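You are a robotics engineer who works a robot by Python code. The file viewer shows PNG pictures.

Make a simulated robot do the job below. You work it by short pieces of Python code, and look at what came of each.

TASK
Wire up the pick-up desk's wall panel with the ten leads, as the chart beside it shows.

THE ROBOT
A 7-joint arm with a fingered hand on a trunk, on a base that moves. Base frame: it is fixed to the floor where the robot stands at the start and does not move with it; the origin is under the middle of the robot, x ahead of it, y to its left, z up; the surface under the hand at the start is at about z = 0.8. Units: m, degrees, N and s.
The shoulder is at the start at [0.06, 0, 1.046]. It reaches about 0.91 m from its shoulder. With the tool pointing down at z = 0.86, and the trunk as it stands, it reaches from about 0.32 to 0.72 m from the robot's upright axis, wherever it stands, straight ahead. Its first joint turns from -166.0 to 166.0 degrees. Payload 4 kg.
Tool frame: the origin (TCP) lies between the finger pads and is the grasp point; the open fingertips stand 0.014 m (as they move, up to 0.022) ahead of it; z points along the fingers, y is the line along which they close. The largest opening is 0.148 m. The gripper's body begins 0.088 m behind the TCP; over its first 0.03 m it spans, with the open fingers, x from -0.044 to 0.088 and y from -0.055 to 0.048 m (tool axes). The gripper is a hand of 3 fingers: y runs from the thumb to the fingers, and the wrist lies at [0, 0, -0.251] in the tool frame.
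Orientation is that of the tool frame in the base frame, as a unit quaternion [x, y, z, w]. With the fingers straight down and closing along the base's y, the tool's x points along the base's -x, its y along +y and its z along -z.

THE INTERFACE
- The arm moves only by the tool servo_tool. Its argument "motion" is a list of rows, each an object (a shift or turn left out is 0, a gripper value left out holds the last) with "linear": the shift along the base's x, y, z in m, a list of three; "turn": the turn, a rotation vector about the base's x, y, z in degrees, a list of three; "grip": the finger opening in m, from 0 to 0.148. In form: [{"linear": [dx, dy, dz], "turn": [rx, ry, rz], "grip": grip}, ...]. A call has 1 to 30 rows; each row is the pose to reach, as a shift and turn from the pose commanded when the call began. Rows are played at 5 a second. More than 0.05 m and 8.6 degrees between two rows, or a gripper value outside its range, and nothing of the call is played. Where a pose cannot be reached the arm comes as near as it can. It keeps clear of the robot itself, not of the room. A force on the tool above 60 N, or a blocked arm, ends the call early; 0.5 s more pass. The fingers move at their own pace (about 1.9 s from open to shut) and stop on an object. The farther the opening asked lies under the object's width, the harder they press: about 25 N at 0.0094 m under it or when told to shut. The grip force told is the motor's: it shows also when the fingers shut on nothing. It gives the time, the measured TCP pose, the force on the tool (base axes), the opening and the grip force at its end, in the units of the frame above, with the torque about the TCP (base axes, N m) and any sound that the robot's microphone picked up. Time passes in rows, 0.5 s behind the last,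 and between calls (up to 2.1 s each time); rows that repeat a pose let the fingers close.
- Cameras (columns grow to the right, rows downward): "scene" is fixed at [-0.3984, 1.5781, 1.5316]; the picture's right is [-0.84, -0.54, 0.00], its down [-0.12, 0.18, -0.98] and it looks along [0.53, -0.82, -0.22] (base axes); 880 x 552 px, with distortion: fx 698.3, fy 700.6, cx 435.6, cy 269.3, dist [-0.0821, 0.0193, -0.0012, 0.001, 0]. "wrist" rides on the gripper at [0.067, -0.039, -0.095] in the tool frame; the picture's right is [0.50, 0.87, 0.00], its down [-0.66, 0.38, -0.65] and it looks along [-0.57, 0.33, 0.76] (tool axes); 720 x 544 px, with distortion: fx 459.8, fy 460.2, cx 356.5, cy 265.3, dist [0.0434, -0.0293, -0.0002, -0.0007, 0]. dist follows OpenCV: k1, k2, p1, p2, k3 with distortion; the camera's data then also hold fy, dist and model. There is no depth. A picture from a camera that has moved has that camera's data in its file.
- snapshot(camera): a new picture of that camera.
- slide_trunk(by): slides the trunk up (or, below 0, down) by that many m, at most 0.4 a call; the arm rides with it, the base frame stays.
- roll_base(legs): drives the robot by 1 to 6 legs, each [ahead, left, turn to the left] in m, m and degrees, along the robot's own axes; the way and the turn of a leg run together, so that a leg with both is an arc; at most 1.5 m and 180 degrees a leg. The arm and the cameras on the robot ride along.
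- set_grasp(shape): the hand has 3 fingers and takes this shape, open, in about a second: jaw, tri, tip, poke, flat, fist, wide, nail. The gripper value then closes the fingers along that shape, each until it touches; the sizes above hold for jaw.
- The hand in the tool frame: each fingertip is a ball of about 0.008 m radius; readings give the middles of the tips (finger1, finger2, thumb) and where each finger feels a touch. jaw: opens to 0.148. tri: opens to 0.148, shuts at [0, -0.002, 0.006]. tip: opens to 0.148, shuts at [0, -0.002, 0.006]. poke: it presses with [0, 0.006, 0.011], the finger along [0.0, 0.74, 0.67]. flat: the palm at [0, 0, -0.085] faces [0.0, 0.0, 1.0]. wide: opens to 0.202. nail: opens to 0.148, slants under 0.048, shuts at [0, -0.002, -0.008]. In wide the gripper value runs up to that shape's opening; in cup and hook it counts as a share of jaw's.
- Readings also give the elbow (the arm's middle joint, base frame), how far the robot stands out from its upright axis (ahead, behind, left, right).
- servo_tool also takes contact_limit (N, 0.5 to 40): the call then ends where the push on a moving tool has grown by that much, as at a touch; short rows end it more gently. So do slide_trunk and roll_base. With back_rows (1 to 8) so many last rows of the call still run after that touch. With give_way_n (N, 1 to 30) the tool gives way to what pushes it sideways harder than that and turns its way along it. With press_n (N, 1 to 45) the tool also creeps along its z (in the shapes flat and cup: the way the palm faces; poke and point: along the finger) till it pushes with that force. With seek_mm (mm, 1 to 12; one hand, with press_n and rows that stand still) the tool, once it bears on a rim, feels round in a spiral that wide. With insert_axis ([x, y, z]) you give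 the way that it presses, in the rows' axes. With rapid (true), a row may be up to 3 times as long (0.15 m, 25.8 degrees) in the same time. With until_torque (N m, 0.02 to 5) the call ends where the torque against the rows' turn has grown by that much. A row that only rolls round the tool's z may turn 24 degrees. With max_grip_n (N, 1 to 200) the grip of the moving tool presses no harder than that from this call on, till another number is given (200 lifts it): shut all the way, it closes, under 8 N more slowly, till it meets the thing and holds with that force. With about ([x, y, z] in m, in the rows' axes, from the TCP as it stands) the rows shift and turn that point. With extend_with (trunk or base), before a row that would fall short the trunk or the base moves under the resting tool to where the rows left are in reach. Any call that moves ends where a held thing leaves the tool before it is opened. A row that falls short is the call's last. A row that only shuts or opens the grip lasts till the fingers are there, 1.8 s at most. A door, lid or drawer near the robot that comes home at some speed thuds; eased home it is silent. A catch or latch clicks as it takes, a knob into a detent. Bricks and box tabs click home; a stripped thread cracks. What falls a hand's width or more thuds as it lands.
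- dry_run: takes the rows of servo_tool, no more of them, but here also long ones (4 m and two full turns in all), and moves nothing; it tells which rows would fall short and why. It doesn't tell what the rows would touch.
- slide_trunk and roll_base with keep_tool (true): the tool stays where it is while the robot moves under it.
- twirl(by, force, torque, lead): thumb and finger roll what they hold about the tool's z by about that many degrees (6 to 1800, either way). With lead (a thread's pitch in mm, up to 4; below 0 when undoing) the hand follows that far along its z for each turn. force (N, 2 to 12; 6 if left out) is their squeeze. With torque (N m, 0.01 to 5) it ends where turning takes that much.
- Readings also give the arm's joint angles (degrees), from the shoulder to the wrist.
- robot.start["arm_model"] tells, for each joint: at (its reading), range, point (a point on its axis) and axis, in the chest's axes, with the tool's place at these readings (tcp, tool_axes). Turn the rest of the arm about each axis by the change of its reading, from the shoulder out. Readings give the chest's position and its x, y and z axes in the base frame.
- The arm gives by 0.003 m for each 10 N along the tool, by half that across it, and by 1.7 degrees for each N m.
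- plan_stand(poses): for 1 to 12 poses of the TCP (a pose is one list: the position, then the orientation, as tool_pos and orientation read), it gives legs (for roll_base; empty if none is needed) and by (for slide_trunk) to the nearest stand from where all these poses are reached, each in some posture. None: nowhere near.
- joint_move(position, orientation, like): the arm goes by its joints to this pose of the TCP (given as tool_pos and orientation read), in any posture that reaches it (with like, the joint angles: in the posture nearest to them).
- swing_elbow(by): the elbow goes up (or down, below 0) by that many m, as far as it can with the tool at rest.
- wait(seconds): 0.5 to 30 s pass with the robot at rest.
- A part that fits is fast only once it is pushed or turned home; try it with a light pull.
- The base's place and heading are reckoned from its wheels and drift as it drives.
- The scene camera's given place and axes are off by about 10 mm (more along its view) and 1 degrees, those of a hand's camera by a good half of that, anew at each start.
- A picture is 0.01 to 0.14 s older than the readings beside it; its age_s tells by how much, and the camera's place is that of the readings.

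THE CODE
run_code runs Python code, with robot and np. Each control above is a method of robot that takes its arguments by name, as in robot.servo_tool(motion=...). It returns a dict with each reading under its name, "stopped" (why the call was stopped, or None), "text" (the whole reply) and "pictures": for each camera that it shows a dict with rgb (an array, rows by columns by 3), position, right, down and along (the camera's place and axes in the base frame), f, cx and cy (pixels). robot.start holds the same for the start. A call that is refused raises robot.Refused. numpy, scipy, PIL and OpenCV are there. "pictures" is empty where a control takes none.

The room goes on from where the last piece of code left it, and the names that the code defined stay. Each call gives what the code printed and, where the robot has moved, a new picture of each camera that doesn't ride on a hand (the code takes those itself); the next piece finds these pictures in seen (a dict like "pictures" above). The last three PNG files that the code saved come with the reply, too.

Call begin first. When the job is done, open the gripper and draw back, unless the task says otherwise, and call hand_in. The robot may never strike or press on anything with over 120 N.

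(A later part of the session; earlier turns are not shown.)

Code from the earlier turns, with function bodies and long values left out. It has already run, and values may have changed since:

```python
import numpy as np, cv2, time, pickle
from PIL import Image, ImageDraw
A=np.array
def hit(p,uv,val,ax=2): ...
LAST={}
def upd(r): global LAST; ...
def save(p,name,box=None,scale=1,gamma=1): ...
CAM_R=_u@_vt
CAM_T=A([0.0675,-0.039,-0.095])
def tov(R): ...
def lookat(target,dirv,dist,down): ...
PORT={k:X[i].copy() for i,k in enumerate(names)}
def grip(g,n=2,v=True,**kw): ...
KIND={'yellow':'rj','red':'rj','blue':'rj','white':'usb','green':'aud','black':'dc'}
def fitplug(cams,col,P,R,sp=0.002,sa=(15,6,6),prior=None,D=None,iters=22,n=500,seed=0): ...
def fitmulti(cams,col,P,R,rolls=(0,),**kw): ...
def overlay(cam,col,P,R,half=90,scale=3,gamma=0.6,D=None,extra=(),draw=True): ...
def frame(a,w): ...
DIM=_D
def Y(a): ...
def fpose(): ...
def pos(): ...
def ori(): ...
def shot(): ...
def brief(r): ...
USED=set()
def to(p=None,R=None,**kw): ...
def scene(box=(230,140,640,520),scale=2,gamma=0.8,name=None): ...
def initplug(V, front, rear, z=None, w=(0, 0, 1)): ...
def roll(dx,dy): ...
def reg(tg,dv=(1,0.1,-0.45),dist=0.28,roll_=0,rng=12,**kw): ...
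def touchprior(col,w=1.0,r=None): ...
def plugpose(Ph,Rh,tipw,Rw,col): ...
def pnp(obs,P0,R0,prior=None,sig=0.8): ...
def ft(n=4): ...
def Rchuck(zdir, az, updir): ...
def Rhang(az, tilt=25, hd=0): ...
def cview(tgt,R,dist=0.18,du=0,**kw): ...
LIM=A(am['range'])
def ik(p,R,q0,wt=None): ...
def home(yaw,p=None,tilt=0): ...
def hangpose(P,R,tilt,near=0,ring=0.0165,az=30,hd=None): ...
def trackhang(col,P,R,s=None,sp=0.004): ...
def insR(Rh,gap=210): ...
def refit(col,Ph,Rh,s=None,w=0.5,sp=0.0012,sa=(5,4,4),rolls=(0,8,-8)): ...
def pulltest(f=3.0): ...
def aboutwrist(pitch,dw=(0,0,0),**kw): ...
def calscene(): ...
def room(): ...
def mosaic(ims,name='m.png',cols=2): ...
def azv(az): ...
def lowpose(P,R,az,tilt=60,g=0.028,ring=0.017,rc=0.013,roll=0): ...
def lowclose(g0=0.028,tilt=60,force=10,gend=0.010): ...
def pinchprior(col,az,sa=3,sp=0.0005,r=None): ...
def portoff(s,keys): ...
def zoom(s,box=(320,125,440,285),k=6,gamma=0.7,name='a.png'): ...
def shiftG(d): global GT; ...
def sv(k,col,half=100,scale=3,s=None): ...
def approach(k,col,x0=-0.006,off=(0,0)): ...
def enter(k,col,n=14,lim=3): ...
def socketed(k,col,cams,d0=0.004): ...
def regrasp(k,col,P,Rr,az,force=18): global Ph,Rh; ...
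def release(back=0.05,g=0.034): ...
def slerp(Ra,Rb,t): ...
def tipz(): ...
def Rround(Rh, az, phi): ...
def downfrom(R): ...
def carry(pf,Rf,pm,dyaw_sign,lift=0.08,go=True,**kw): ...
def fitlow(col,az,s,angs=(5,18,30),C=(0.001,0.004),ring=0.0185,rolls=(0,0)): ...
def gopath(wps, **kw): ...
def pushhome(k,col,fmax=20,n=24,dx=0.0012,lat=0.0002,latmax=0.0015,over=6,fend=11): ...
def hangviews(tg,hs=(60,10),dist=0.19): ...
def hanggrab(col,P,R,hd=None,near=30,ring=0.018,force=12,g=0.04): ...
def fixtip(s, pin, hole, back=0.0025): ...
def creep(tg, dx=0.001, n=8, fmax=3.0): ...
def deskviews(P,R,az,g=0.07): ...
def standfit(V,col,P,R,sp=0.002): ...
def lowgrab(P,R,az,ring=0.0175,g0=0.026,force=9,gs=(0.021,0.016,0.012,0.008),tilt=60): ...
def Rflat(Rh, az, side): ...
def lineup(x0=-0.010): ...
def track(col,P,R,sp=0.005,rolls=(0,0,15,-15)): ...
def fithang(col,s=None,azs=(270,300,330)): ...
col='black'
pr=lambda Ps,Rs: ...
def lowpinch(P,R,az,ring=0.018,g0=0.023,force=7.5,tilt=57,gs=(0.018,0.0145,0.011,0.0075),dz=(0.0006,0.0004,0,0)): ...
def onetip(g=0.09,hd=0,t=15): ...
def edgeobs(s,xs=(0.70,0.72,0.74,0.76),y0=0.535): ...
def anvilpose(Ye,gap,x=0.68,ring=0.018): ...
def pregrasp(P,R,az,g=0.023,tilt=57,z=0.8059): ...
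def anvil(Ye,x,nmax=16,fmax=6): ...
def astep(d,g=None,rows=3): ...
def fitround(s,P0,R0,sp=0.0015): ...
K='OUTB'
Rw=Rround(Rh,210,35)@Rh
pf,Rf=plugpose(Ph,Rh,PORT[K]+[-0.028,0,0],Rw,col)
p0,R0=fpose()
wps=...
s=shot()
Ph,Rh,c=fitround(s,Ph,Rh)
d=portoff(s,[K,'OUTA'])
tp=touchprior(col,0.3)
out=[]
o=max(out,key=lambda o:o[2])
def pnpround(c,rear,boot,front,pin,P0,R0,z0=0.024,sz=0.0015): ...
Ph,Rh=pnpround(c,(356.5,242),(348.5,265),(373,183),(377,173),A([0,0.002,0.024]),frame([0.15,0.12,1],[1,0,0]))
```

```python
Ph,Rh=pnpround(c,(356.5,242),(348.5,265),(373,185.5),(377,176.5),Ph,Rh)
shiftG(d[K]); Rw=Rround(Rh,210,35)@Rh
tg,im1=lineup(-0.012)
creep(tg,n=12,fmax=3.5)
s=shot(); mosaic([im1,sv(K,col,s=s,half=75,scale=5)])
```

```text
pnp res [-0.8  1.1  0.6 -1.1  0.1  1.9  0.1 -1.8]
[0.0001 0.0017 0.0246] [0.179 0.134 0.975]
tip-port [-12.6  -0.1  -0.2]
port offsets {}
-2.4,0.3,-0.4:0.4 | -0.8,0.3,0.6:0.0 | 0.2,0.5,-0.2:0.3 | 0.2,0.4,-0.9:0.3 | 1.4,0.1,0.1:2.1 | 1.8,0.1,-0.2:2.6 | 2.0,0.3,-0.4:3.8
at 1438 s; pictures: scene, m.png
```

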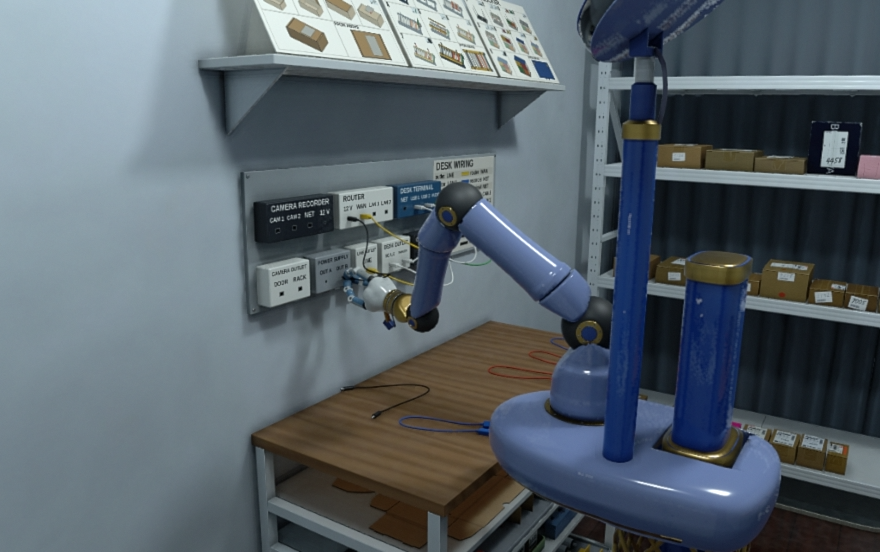

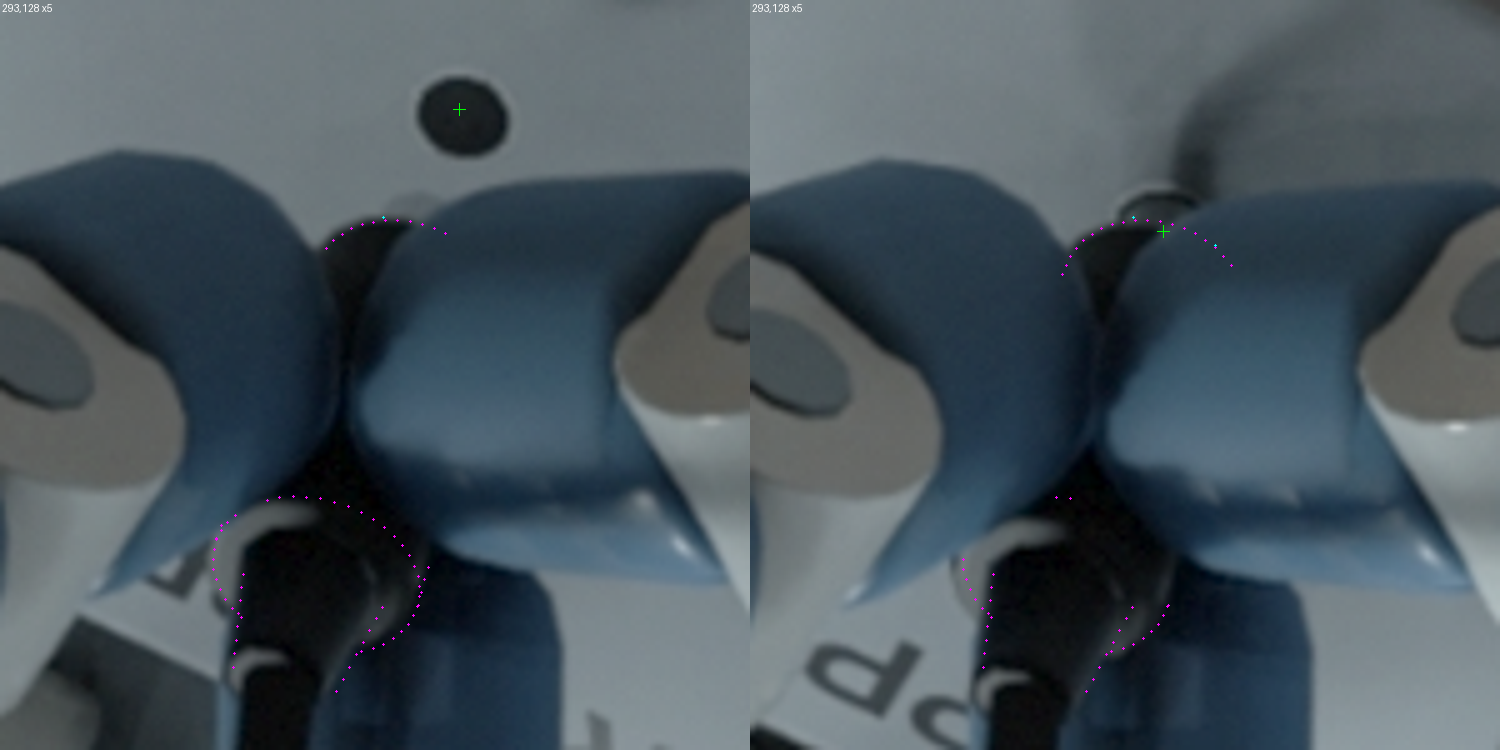

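```python
import inspect
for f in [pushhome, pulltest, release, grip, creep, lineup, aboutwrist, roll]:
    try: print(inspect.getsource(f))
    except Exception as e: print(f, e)
print(K,col,pos(),ori())
s=shot(); save(s['rgb'],'a.png') if False else None
```

```text
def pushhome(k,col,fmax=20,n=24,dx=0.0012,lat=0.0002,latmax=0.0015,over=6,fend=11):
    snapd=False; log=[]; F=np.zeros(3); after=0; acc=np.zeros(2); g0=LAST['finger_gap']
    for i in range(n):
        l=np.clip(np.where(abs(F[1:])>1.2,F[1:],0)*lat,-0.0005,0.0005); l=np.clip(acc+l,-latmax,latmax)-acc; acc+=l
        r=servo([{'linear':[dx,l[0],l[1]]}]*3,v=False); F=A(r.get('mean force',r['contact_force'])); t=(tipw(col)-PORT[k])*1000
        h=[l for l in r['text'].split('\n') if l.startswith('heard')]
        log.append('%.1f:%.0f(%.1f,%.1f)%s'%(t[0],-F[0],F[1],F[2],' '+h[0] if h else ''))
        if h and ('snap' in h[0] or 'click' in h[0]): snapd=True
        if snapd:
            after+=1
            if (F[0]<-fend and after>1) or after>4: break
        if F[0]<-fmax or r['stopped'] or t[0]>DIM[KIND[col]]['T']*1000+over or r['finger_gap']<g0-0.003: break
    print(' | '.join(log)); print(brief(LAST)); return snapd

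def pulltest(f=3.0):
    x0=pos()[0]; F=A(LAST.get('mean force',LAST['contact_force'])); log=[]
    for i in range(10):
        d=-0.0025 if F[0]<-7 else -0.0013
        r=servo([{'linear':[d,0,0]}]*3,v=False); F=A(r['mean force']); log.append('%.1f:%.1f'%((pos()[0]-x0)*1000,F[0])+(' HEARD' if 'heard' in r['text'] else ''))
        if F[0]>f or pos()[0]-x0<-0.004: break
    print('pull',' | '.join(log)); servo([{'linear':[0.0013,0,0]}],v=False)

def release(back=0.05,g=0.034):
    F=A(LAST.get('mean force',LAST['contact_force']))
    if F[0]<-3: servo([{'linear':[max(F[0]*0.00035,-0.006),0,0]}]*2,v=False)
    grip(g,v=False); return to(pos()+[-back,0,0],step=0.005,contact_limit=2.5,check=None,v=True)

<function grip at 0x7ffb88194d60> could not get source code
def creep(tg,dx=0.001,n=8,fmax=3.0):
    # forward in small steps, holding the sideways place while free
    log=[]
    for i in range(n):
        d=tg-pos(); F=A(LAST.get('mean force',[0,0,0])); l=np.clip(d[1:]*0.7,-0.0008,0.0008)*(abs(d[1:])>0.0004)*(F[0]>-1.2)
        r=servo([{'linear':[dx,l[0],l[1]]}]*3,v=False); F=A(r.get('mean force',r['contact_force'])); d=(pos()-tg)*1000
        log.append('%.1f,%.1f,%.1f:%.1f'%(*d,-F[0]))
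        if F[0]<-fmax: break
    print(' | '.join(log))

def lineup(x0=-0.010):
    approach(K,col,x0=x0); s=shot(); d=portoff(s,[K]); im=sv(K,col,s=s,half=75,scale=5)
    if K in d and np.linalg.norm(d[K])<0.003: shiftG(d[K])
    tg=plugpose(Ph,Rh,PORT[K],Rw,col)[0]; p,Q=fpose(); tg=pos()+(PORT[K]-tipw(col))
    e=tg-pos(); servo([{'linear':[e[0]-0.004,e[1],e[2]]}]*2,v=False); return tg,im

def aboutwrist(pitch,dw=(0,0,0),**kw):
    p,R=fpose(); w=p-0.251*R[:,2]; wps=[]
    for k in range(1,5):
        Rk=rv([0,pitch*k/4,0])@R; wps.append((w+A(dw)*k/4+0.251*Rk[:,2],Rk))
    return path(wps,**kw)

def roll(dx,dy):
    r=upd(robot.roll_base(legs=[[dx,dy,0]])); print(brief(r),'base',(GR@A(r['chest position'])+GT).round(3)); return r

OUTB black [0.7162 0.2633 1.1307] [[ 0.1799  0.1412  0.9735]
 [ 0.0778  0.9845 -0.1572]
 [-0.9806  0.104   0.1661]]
at 1438 s; pictures: none, as the robot has not moved
```

```python
grip(0,n=1,max_grip_n=15); ok=pushhome(K,col,fmax=15,n=16,over=4,fend=12); print(ok)
im=sv(K,col,half=110,scale=4)
```

```text
t=1438 pos=[0.7163 0.2633 1.1307] F=[-4.02, 0.18, -0.83] gap=0.0084 gf=15.1 touch:[[.0017,.0008,.0061],[-.008,.0028,.0057],[-.0024,-.0073,.0048]]
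2.6:4(0.2,-0.6) | 4.0:5(-0.1,-0.9) | 4.6:7(0.4,-0.8) | 4.9:8(0.5,-0.7) | 5.3:10(1.1,-0.7) | 5.6:11(0.2,-1.4) | 8.2:10(0.7,-1.2) | 8.8:9(0.2,-1.3) heard: snap | 9.4:10(0.7,-0.8) | 9.5:11(0.9,-0.8) | 10.4:13(0.3,-1.4)
t=1448 pos=[0.7246 0.263  1.1307] F=[-13.37, 0.34, -1.44] gap=0.0087 gf=15.4 touch:[[.0018,.0011,.0053],[-.0063,.0032,.0045],[-.0019,-.0072,.0045]]
True
at 1448 s; pictures: scene
```

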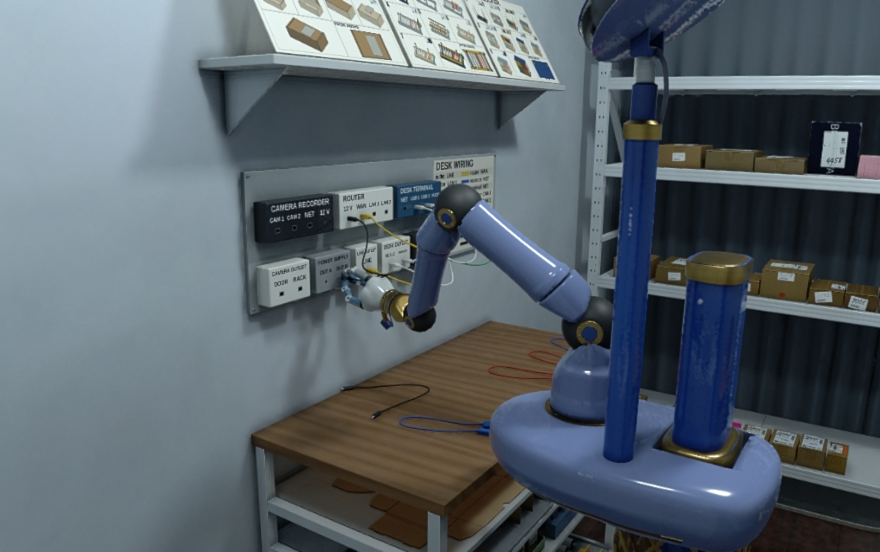

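```python
pulltest(2.0); release(back=0.03,g=0.045); USED.add(K)
s=shot(); print(s.keys()); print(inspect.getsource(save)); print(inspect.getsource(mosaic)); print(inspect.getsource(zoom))
from PIL import Image
Image.fromarray(s['rgb']).resize((1080,816)).save('a.png')
```

```text
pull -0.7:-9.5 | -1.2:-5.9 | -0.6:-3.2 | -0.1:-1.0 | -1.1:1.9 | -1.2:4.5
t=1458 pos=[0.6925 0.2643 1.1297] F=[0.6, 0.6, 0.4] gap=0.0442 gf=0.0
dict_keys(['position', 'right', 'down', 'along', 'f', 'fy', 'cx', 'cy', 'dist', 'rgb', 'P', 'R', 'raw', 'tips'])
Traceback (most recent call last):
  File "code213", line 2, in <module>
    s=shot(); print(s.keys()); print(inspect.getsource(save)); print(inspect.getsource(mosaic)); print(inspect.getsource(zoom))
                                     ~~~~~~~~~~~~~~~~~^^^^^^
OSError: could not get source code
at 1458 s; pictures: scene
```

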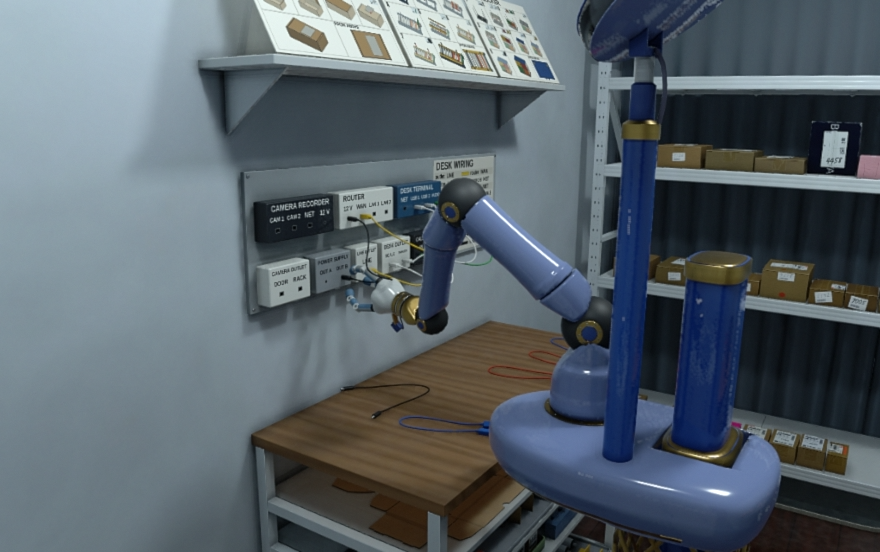

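```python
from PIL import Image
Image.fromarray(s['rgb']).resize((1080,816)).save('a.png')
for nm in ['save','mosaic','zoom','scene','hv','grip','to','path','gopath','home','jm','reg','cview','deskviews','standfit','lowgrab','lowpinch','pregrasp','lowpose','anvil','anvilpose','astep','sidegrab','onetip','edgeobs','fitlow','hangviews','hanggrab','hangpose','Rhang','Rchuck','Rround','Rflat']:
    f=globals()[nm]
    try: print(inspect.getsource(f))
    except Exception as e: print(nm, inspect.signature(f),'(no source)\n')
```

```text
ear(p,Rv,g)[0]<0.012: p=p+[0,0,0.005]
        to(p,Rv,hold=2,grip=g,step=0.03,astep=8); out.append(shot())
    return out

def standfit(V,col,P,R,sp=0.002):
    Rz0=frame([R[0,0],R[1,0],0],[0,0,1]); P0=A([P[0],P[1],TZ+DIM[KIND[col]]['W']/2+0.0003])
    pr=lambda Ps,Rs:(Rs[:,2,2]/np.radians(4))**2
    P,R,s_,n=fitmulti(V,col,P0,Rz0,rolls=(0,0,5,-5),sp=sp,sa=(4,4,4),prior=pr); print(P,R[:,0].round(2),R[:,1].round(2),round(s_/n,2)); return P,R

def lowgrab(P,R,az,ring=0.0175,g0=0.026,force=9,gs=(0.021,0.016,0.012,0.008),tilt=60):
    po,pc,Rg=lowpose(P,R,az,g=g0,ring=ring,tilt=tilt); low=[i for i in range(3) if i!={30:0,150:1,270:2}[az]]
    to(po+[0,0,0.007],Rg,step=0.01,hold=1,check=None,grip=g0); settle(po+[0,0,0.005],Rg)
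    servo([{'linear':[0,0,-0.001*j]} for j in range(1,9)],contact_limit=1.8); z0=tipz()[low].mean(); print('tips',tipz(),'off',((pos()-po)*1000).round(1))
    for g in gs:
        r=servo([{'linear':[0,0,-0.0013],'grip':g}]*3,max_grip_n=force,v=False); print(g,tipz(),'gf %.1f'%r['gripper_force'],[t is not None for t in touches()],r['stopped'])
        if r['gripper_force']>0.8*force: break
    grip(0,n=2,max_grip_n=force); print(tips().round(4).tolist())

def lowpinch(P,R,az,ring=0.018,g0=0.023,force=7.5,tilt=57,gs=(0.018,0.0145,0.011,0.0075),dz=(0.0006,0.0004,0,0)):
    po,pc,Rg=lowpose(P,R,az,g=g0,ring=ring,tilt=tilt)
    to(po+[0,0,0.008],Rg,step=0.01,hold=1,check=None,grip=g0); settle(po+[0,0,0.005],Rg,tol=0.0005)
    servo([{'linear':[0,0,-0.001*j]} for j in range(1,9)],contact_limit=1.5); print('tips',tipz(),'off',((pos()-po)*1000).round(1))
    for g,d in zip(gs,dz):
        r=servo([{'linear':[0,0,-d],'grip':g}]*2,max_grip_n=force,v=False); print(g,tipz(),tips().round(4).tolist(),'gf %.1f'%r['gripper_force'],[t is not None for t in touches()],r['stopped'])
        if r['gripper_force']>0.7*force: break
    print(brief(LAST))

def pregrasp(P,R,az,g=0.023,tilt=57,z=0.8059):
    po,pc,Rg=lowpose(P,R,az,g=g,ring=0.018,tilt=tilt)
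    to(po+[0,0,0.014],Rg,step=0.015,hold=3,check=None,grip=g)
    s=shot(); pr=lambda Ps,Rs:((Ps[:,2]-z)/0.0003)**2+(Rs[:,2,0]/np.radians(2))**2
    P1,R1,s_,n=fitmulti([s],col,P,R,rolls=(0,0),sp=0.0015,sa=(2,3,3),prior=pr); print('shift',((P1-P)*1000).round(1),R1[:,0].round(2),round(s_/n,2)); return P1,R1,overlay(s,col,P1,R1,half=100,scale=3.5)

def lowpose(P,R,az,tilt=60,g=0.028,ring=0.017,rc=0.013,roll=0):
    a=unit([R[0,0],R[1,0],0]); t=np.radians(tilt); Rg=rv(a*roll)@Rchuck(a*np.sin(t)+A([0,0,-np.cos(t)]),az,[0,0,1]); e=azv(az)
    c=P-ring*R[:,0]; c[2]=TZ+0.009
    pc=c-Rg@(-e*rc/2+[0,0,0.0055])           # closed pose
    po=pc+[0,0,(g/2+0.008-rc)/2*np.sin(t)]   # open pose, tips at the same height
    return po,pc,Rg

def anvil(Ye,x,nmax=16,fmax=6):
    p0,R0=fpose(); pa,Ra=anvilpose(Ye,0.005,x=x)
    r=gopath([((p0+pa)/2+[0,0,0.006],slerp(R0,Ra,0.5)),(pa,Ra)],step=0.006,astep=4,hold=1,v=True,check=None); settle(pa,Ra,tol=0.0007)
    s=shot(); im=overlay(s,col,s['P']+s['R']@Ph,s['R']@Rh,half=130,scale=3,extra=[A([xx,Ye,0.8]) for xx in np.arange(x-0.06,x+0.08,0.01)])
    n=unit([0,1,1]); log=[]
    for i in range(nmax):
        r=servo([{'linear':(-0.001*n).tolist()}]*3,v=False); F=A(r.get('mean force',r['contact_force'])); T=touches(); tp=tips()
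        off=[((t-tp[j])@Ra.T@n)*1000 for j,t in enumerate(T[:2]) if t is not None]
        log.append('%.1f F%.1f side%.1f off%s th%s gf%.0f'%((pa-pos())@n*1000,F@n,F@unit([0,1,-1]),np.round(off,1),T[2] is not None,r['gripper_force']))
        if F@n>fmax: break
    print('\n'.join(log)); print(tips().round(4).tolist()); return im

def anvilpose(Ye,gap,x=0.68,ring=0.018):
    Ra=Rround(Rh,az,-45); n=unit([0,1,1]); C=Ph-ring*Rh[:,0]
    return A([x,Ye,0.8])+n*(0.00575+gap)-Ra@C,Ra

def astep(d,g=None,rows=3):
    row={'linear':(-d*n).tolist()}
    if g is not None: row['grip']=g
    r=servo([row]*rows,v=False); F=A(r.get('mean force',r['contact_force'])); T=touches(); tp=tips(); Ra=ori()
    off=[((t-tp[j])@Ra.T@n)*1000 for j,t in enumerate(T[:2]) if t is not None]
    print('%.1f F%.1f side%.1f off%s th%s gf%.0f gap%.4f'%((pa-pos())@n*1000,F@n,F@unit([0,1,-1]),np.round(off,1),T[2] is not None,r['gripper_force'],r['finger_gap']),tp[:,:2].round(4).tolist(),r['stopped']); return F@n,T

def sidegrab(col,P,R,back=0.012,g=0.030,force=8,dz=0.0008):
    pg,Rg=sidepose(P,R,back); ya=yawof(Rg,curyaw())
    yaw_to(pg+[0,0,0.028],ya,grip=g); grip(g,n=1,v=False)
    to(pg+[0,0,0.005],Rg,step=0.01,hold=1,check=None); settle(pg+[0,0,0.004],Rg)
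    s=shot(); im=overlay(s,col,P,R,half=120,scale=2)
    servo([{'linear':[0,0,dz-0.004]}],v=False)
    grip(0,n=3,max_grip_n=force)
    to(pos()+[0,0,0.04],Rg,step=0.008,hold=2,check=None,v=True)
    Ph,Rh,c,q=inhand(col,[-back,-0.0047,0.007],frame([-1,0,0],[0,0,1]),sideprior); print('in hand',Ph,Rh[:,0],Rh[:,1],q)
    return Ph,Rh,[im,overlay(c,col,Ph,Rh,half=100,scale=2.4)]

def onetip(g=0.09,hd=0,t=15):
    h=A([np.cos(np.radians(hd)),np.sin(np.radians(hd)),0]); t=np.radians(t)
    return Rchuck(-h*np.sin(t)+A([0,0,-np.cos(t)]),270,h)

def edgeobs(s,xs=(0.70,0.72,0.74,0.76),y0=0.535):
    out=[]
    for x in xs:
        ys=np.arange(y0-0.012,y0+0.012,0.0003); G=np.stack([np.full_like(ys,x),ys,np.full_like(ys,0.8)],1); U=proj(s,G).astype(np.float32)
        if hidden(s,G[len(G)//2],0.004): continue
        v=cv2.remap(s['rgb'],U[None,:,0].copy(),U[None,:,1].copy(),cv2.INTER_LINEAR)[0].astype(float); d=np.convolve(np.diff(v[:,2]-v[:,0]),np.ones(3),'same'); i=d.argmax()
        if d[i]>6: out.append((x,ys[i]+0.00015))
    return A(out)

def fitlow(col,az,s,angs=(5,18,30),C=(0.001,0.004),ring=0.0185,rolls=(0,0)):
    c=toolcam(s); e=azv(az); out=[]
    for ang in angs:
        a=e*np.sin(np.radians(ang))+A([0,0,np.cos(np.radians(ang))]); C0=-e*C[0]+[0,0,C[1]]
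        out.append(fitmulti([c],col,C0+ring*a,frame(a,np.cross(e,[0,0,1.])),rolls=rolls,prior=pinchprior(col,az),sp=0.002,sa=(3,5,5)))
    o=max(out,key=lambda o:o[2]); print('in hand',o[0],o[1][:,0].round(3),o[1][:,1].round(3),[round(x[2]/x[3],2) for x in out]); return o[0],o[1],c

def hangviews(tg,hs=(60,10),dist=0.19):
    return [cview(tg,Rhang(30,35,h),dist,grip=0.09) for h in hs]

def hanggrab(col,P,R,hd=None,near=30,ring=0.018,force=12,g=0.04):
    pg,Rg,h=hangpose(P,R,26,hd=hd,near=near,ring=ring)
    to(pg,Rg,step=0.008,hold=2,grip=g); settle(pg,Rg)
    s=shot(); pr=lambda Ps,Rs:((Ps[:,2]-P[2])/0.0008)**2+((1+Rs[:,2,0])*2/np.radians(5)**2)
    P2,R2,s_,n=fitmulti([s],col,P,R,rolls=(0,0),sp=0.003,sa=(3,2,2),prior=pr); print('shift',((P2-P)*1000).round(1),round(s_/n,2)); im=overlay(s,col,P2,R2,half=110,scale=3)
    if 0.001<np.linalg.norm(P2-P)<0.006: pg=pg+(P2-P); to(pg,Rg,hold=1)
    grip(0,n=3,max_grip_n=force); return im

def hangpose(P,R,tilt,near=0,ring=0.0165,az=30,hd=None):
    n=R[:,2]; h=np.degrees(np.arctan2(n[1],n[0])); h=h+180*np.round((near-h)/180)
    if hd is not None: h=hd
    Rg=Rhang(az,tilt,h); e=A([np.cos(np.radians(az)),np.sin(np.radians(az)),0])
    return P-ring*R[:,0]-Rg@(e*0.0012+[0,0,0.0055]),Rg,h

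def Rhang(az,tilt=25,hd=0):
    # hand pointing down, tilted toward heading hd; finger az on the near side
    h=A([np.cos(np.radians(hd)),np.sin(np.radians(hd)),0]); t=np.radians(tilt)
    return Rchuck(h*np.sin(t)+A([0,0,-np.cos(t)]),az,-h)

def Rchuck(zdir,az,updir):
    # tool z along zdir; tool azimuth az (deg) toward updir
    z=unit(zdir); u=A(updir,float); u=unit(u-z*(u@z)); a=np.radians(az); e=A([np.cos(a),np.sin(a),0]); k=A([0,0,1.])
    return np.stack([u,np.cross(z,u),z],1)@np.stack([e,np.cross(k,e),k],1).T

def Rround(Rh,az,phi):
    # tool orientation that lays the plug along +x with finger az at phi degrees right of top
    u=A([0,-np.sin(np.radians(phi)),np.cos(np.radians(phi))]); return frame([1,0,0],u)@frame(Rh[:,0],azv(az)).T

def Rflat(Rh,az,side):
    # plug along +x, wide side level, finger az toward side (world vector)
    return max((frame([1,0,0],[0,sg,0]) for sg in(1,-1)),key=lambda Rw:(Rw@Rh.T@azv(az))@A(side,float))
at 1458 s; pictures: a.png
```

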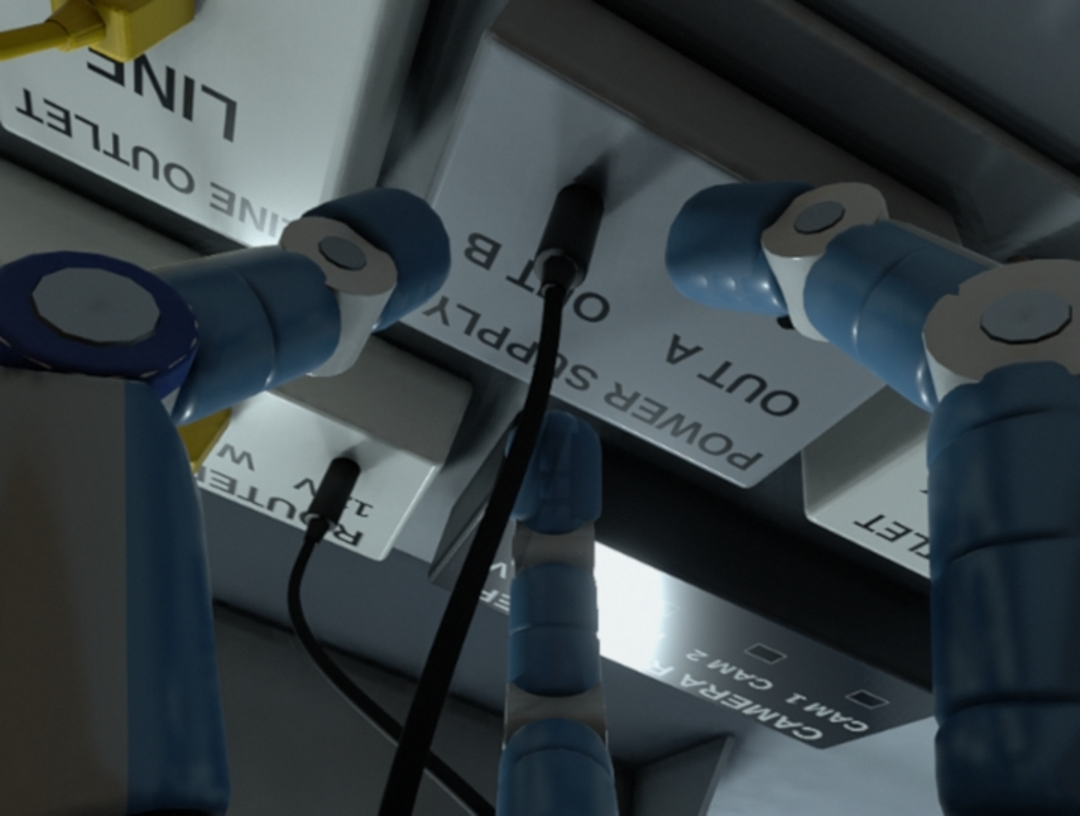

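```python
r=to(pos()+[-0.03,0.004,-0.006],step=0.006,contact_limit=2.5,check=None,v=True)
r=upd(robot.roll_base(legs=[[-0.09,0,0]],contact_limit=3)); print(brief(r), r['stopped'])
s=shot(); Image.fromarray(s['rgb']).save('a.png')
```

```text
t=1460 pos=[0.6618 0.2686 1.1241] F=[-0.4, -0.1, -0.1] gap=0.0442 gf=0.1
t=1462 pos=[0.5722 0.2678 1.1234] F=[-0.2, 0.0, -0.2] gap=0.0442 gf=0.0 None






at 1462 s; pictures: scene, a.png
```

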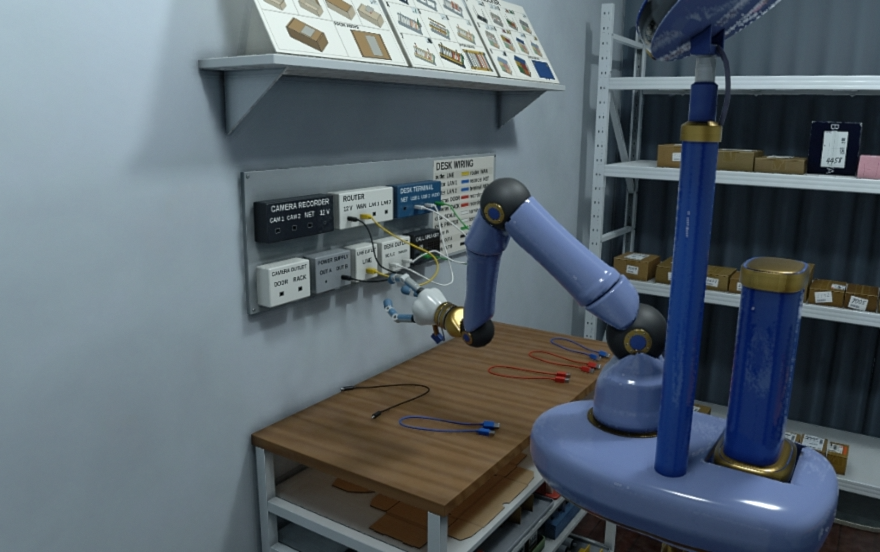

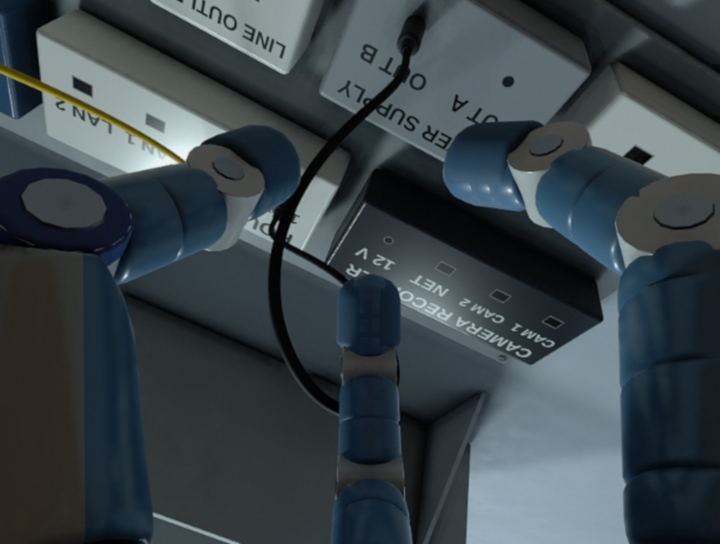

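```python
im=scene((320,180,500,350),6); im.save('a.png')
```

```text
at 1462 s; pictures: a.png
```

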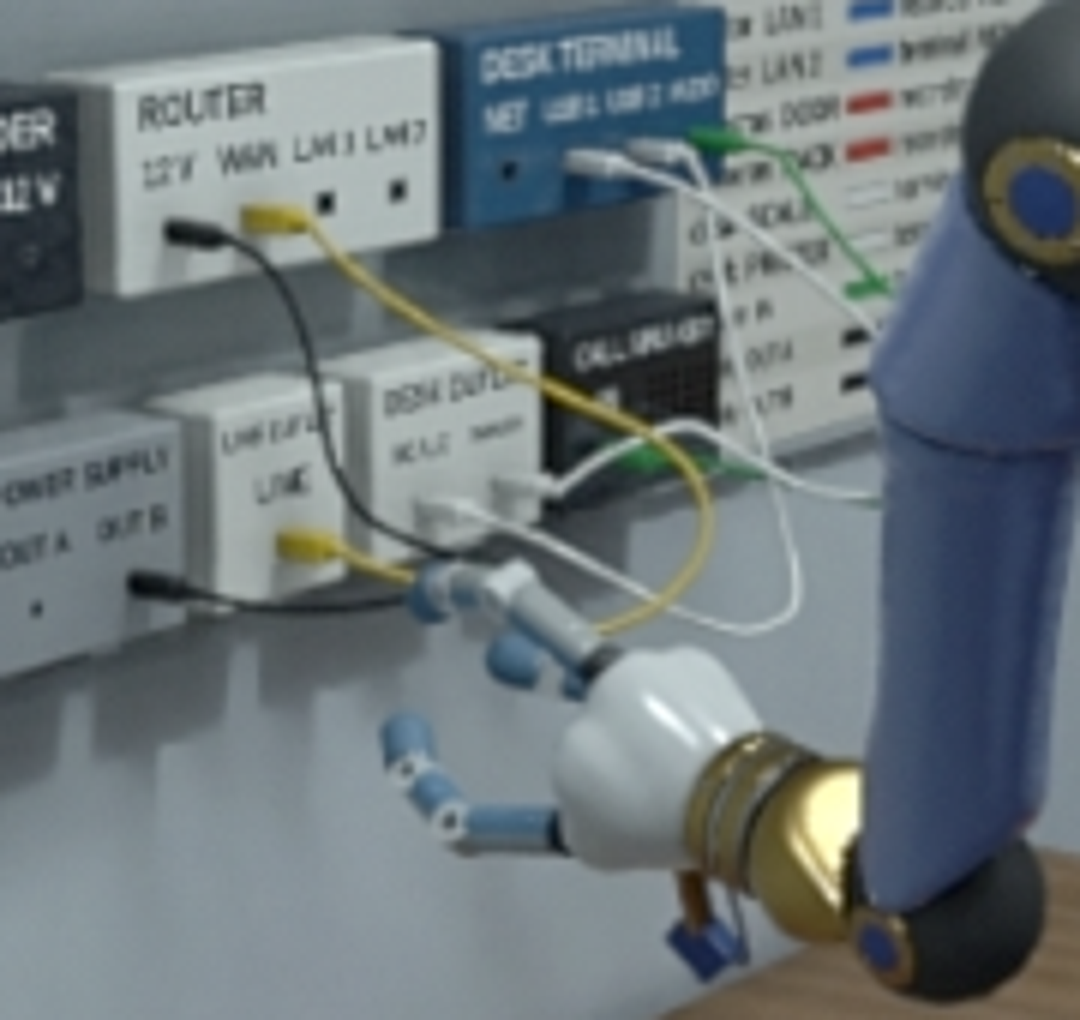

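```python
r=to(pos()+[-0.02,0.03,-0.02],step=0.008,contact_limit=2.0,check=None,v=True)
s=shot(); mosaic([Image.fromarray(s['rgb']),scene((320,180,500,350),4)],'a.png')
```

```text
t=1465 pos=[0.552  0.2974 1.1041] F=[0.7, -0.9, 0.3] gap=0.0442 gf=0.0
at 1465 s; pictures: scene, a.png
```

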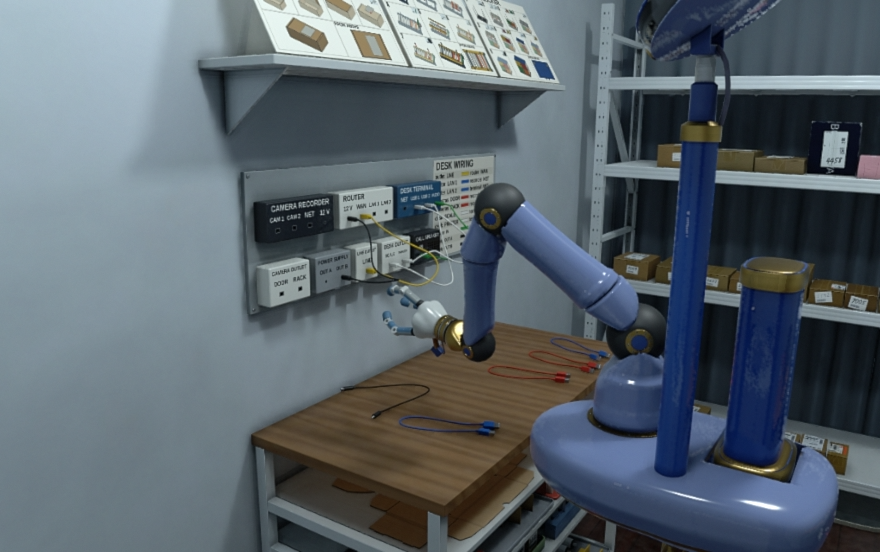

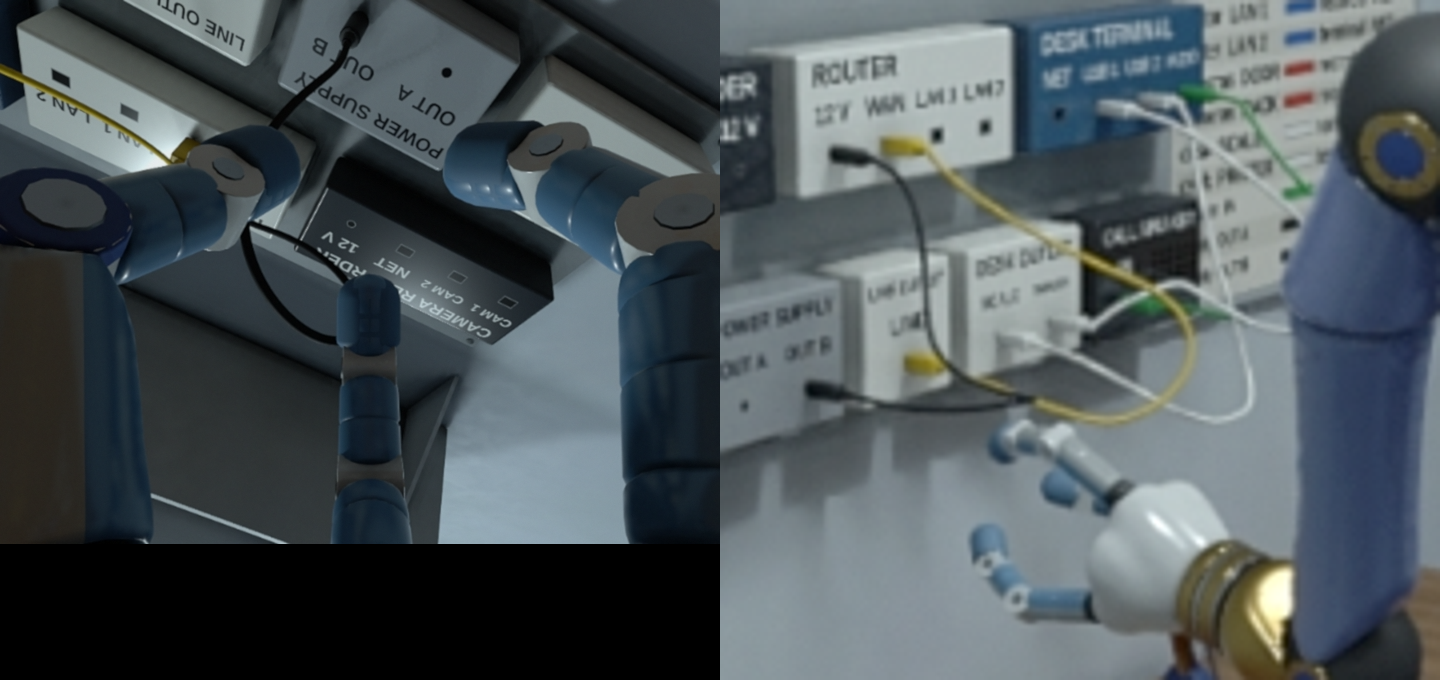

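```python
r=aboutwrist(70,dw=(0.02,0.02,0.10),v=True,check=None)
roll(0.09,0)
home(0,p=[0.42,0.36,1.08]); s=reg([0.748,0.36,1.21],dv=(1,0.1,-0.35),dist=0.34,grip=0.13)
print(LAST['joint_angles'] if 'joint_angles' in LAST else [k for k in LAST])
print(DIM)
Image.fromarray(s['rgb']).save('a.png')
```

```text
t=1468 pos=[0.45   0.3191 0.9478] F=[0.2, -1.0, -0.2] gap=0.0443 gf=0.0
t=1469 pos=[0.5393 0.3184 0.948 ] F=[-0.3, 0.2, 0.1] gap=0.0443 gf=0.0 base [0.003 0.34  1.147]
t=1471 pos=[0.4196 0.3593 1.0798] F=[0.4, -0.1, -0.1] gap=0.0443 gf=0.1 [-4.8, 5.3, -0.6, 118.1, 0.0, 56.6, -86.6]
register ['C12', 'RACK', 'OUTA', 'CAM1', 'CAM2', 'DOOR'] [1.21 0.42 1.14 0.04] max res 0.3
['stopped', 'text', 'time', 'tool_pos', 'orientation', 'contact_force', 'mean force', 'torque', 'finger_gap', 'gripper_force', 'shape', 'fingertips', 'joint angles', 'elbow', "joints allow a turn about the tool's z of", 'trunk travel left (down, up)', 'robot x, y, heading', 'stands out', 'chest position', 'chest axes', 'pictures']



{'rj': {'L': 0.024, 'W': 0.0147, 'N': 0.0112, 'T': 0.014, 'tw': 0.0117, 'tn': 0.008, 'ch': 0.002, 'rnd': False}, 'usb': {'L': 0.024, 'W': 0.0152, 'N': 0.0087, 'T': 0.0105, 'tw': 0.012, 'tn': 0.0045, 'ch': 0.0012, 'rnd': False}, 'aud': {'L': 0.0255, 'W': 0.0115, 'N': 0.0115, 'T': 0.0138, 'tw': 0.0035, 'tn': 0.0035, 'ch': 0.001, 'rnd': True}, 'dc': {'L': 0.0255, 'W': 0.0115, 'N': 0.0115, 'T': 0.0096, 'tw': 0.0055, 'tn': 0.0055, 'ch': 0.0018, 'rnd': True}}
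at 1474 s; pictures: scene, a.png
```

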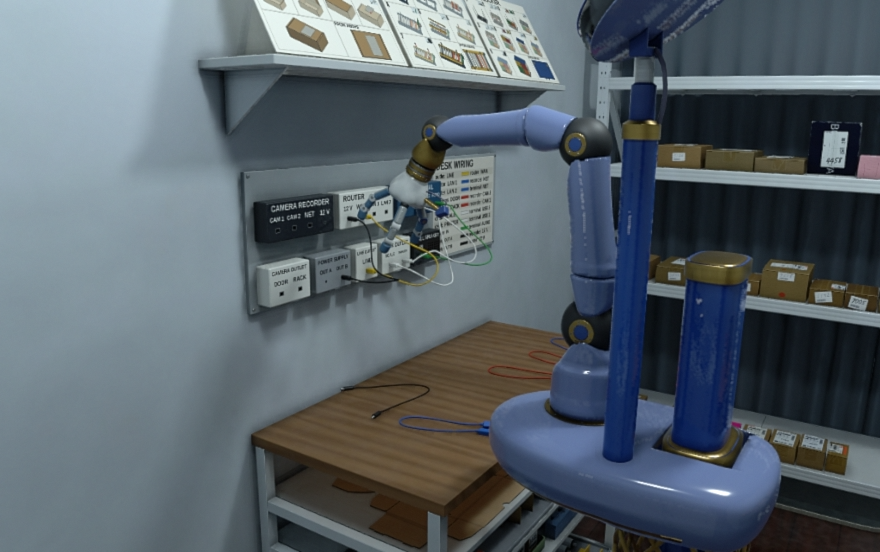

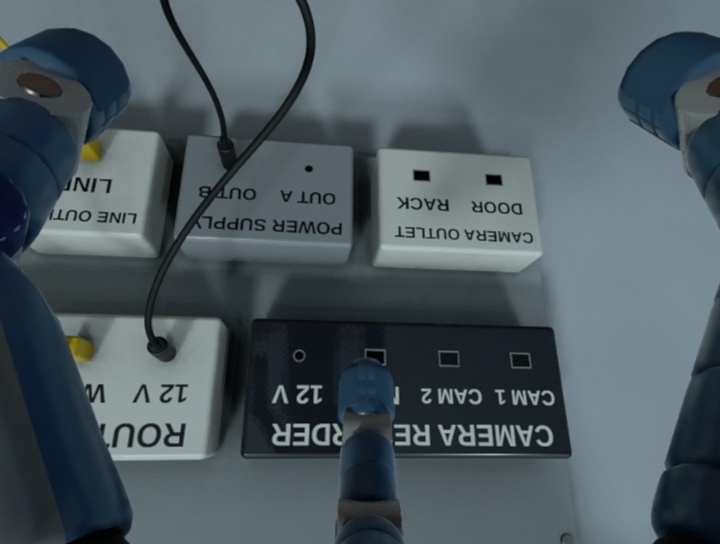

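```python
to([0.45,0.38,1.06],Rhang(150,25,-10),step=0.03,astep=8,grip=0.11) if False else None
print(ori().round(2), LAST['joint angles'])
for az_ in (30,150,270):
    Rv=Rchuck([np.sin(np.radians(35)),0,-np.cos(np.radians(35))],az_,[1,0,0]); print(az_, np.linalg.norm(tov(Rv@ori().T)), (Rv@CAM_R[:,2]).round(2))
import inspect
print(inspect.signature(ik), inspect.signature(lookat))
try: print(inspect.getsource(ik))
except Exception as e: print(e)
print(CAM_T,CAM_R)
```

```text
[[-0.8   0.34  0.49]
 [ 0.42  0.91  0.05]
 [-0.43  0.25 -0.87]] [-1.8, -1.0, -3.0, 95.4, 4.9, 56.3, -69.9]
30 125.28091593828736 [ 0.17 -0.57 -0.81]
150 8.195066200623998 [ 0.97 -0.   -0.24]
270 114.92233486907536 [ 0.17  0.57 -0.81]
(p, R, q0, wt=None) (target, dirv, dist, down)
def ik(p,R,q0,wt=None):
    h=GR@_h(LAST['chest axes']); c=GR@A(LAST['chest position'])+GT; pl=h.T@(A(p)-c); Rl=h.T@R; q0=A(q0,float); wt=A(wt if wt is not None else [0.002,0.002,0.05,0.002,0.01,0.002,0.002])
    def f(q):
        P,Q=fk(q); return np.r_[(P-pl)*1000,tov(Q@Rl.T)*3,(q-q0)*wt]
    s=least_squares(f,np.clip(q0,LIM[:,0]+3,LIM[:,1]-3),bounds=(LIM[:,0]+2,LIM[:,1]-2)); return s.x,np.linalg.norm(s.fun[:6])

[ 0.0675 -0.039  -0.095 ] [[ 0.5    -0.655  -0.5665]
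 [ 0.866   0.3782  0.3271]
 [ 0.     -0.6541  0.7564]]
at 1474 s; pictures: none, as the robot has not moved
```

```python
to([0.42,0.38,1.08],Y(0),step=0.03,astep=8,grip=0.11)
Rv=Rchuck([np.sin(np.radians(8)),0,-np.cos(np.radians(8))],150,[1,0,0])
s1=cview([0.66,0.25,0.80],Rv,0.36,grip=0.12); print(brief(LAST),LAST['joint angles'])
Image.fromarray(s1['rgb']).resize((1440,1088)).save('a.png')
```

```text
t=1479 pos=[0.4768 0.251  0.9501] F=[0.12, -0.33, -0.24] gap=0.1202 gf=0.0 [7.2, 24.2, -5.8, 120.3, 8.6, 28.2, -80.5]
at 1479 s; pictures: scene, a.png
```

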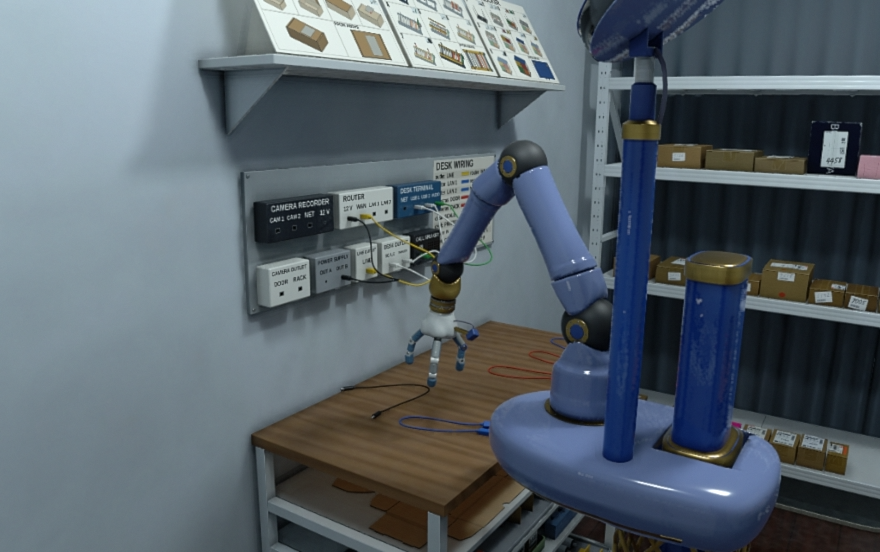

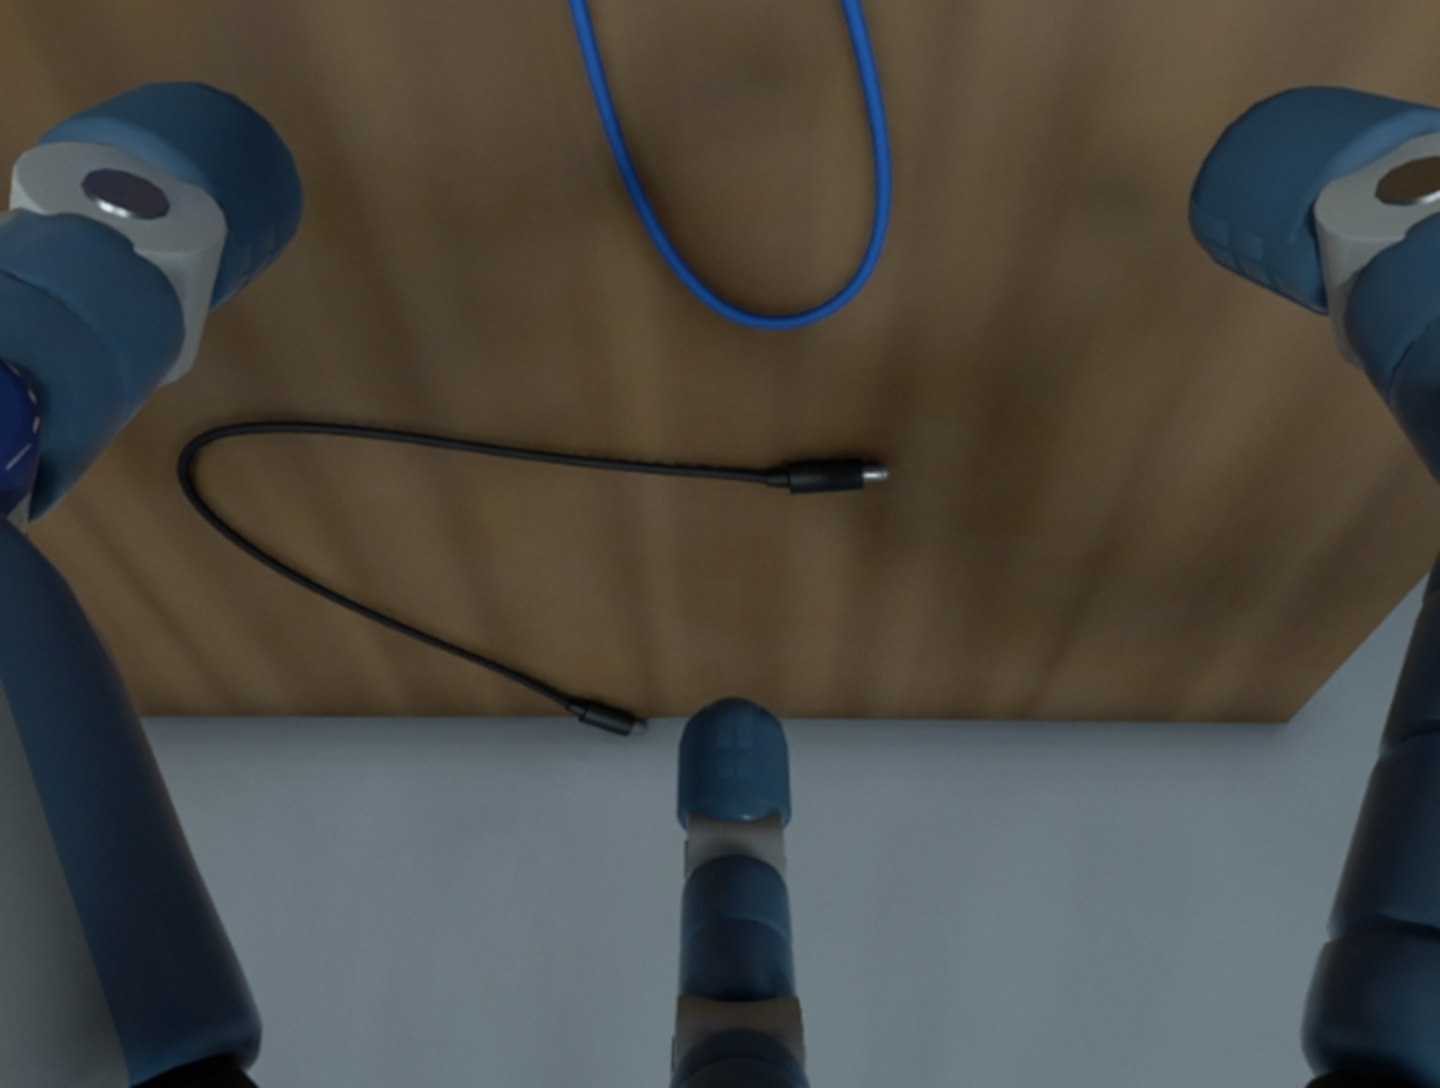

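```python
col='black'; az=270; K='C12'
P,R=initplug([s1],[(431.5,237)],[(395,238.5)],z=0.8059); print(P,R[:,0])
pr=lambda Ps,Rs:((Ps[:,2]-0.8059)/0.0003)**2+(Rs[:,2,0]/np.radians(2))**2
P,R,s_,n_=fitmulti([s1],col,P,R,rolls=(0,0),sp=0.0015,sa=(2,3,3),prior=pr); print(P,R[:,0],s_/n_)
overlay(s1,col,P,R,half=60,scale=5).save('a.png')
for u in [(92,235),(150,213),(305,358),(388,162)]: print(hit(s1,u,0.803).round(3))
po,pc,Rg=lowpose(P,R,az,g=0.023,ring=0.018,tilt=57)
print(po, np.linalg.norm(tov(Rg@ori().T)))
for q0 in ([-20,50,0,60,0,60,0],[-20,50,0,60,90,60,0],[-20,50,0,60,-90,60,0],[-20,50,0,60,60,60,-120]):
    q,e=ik(po,Rg,q0); print(q.round(0),round(e,2))
print(LIM, LAST['trunk travel left (down, up)'])
```

```text
[0.6228 0.3002 0.8059] [-0.0637  0.998   0.    ]
[0.6223 0.2991 0.8059] [-0.0674  0.9977  0.0032] 0.542955664777999
[0.625 0.058 0.803]
[0.604 0.106 0.803]
[0.797 0.196 0.803]
[0.561 0.266 0.803]
[0.6236 0.2801 0.8202] 154.14236643026743
[25. 97.  2. 21. 46. 96. 52.] 0.0
[24. 97. -2. 21. 49. 97. 51.] 0.0
[  24.   97.   -2.   21. -131.  -97. -129.] 0.0
[  23.   97.   -7.   21. -125.  -97. -129.] 0.01
[[-164.  164.]
 [ -84.  118.]
 [-147.  147.]
 [   2.  147.]
 [-164.  164.]
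 [-115.  115.]
 [-172.  172.]] [-0.582, 0.008]
at 1479 s; pictures: a.png
```

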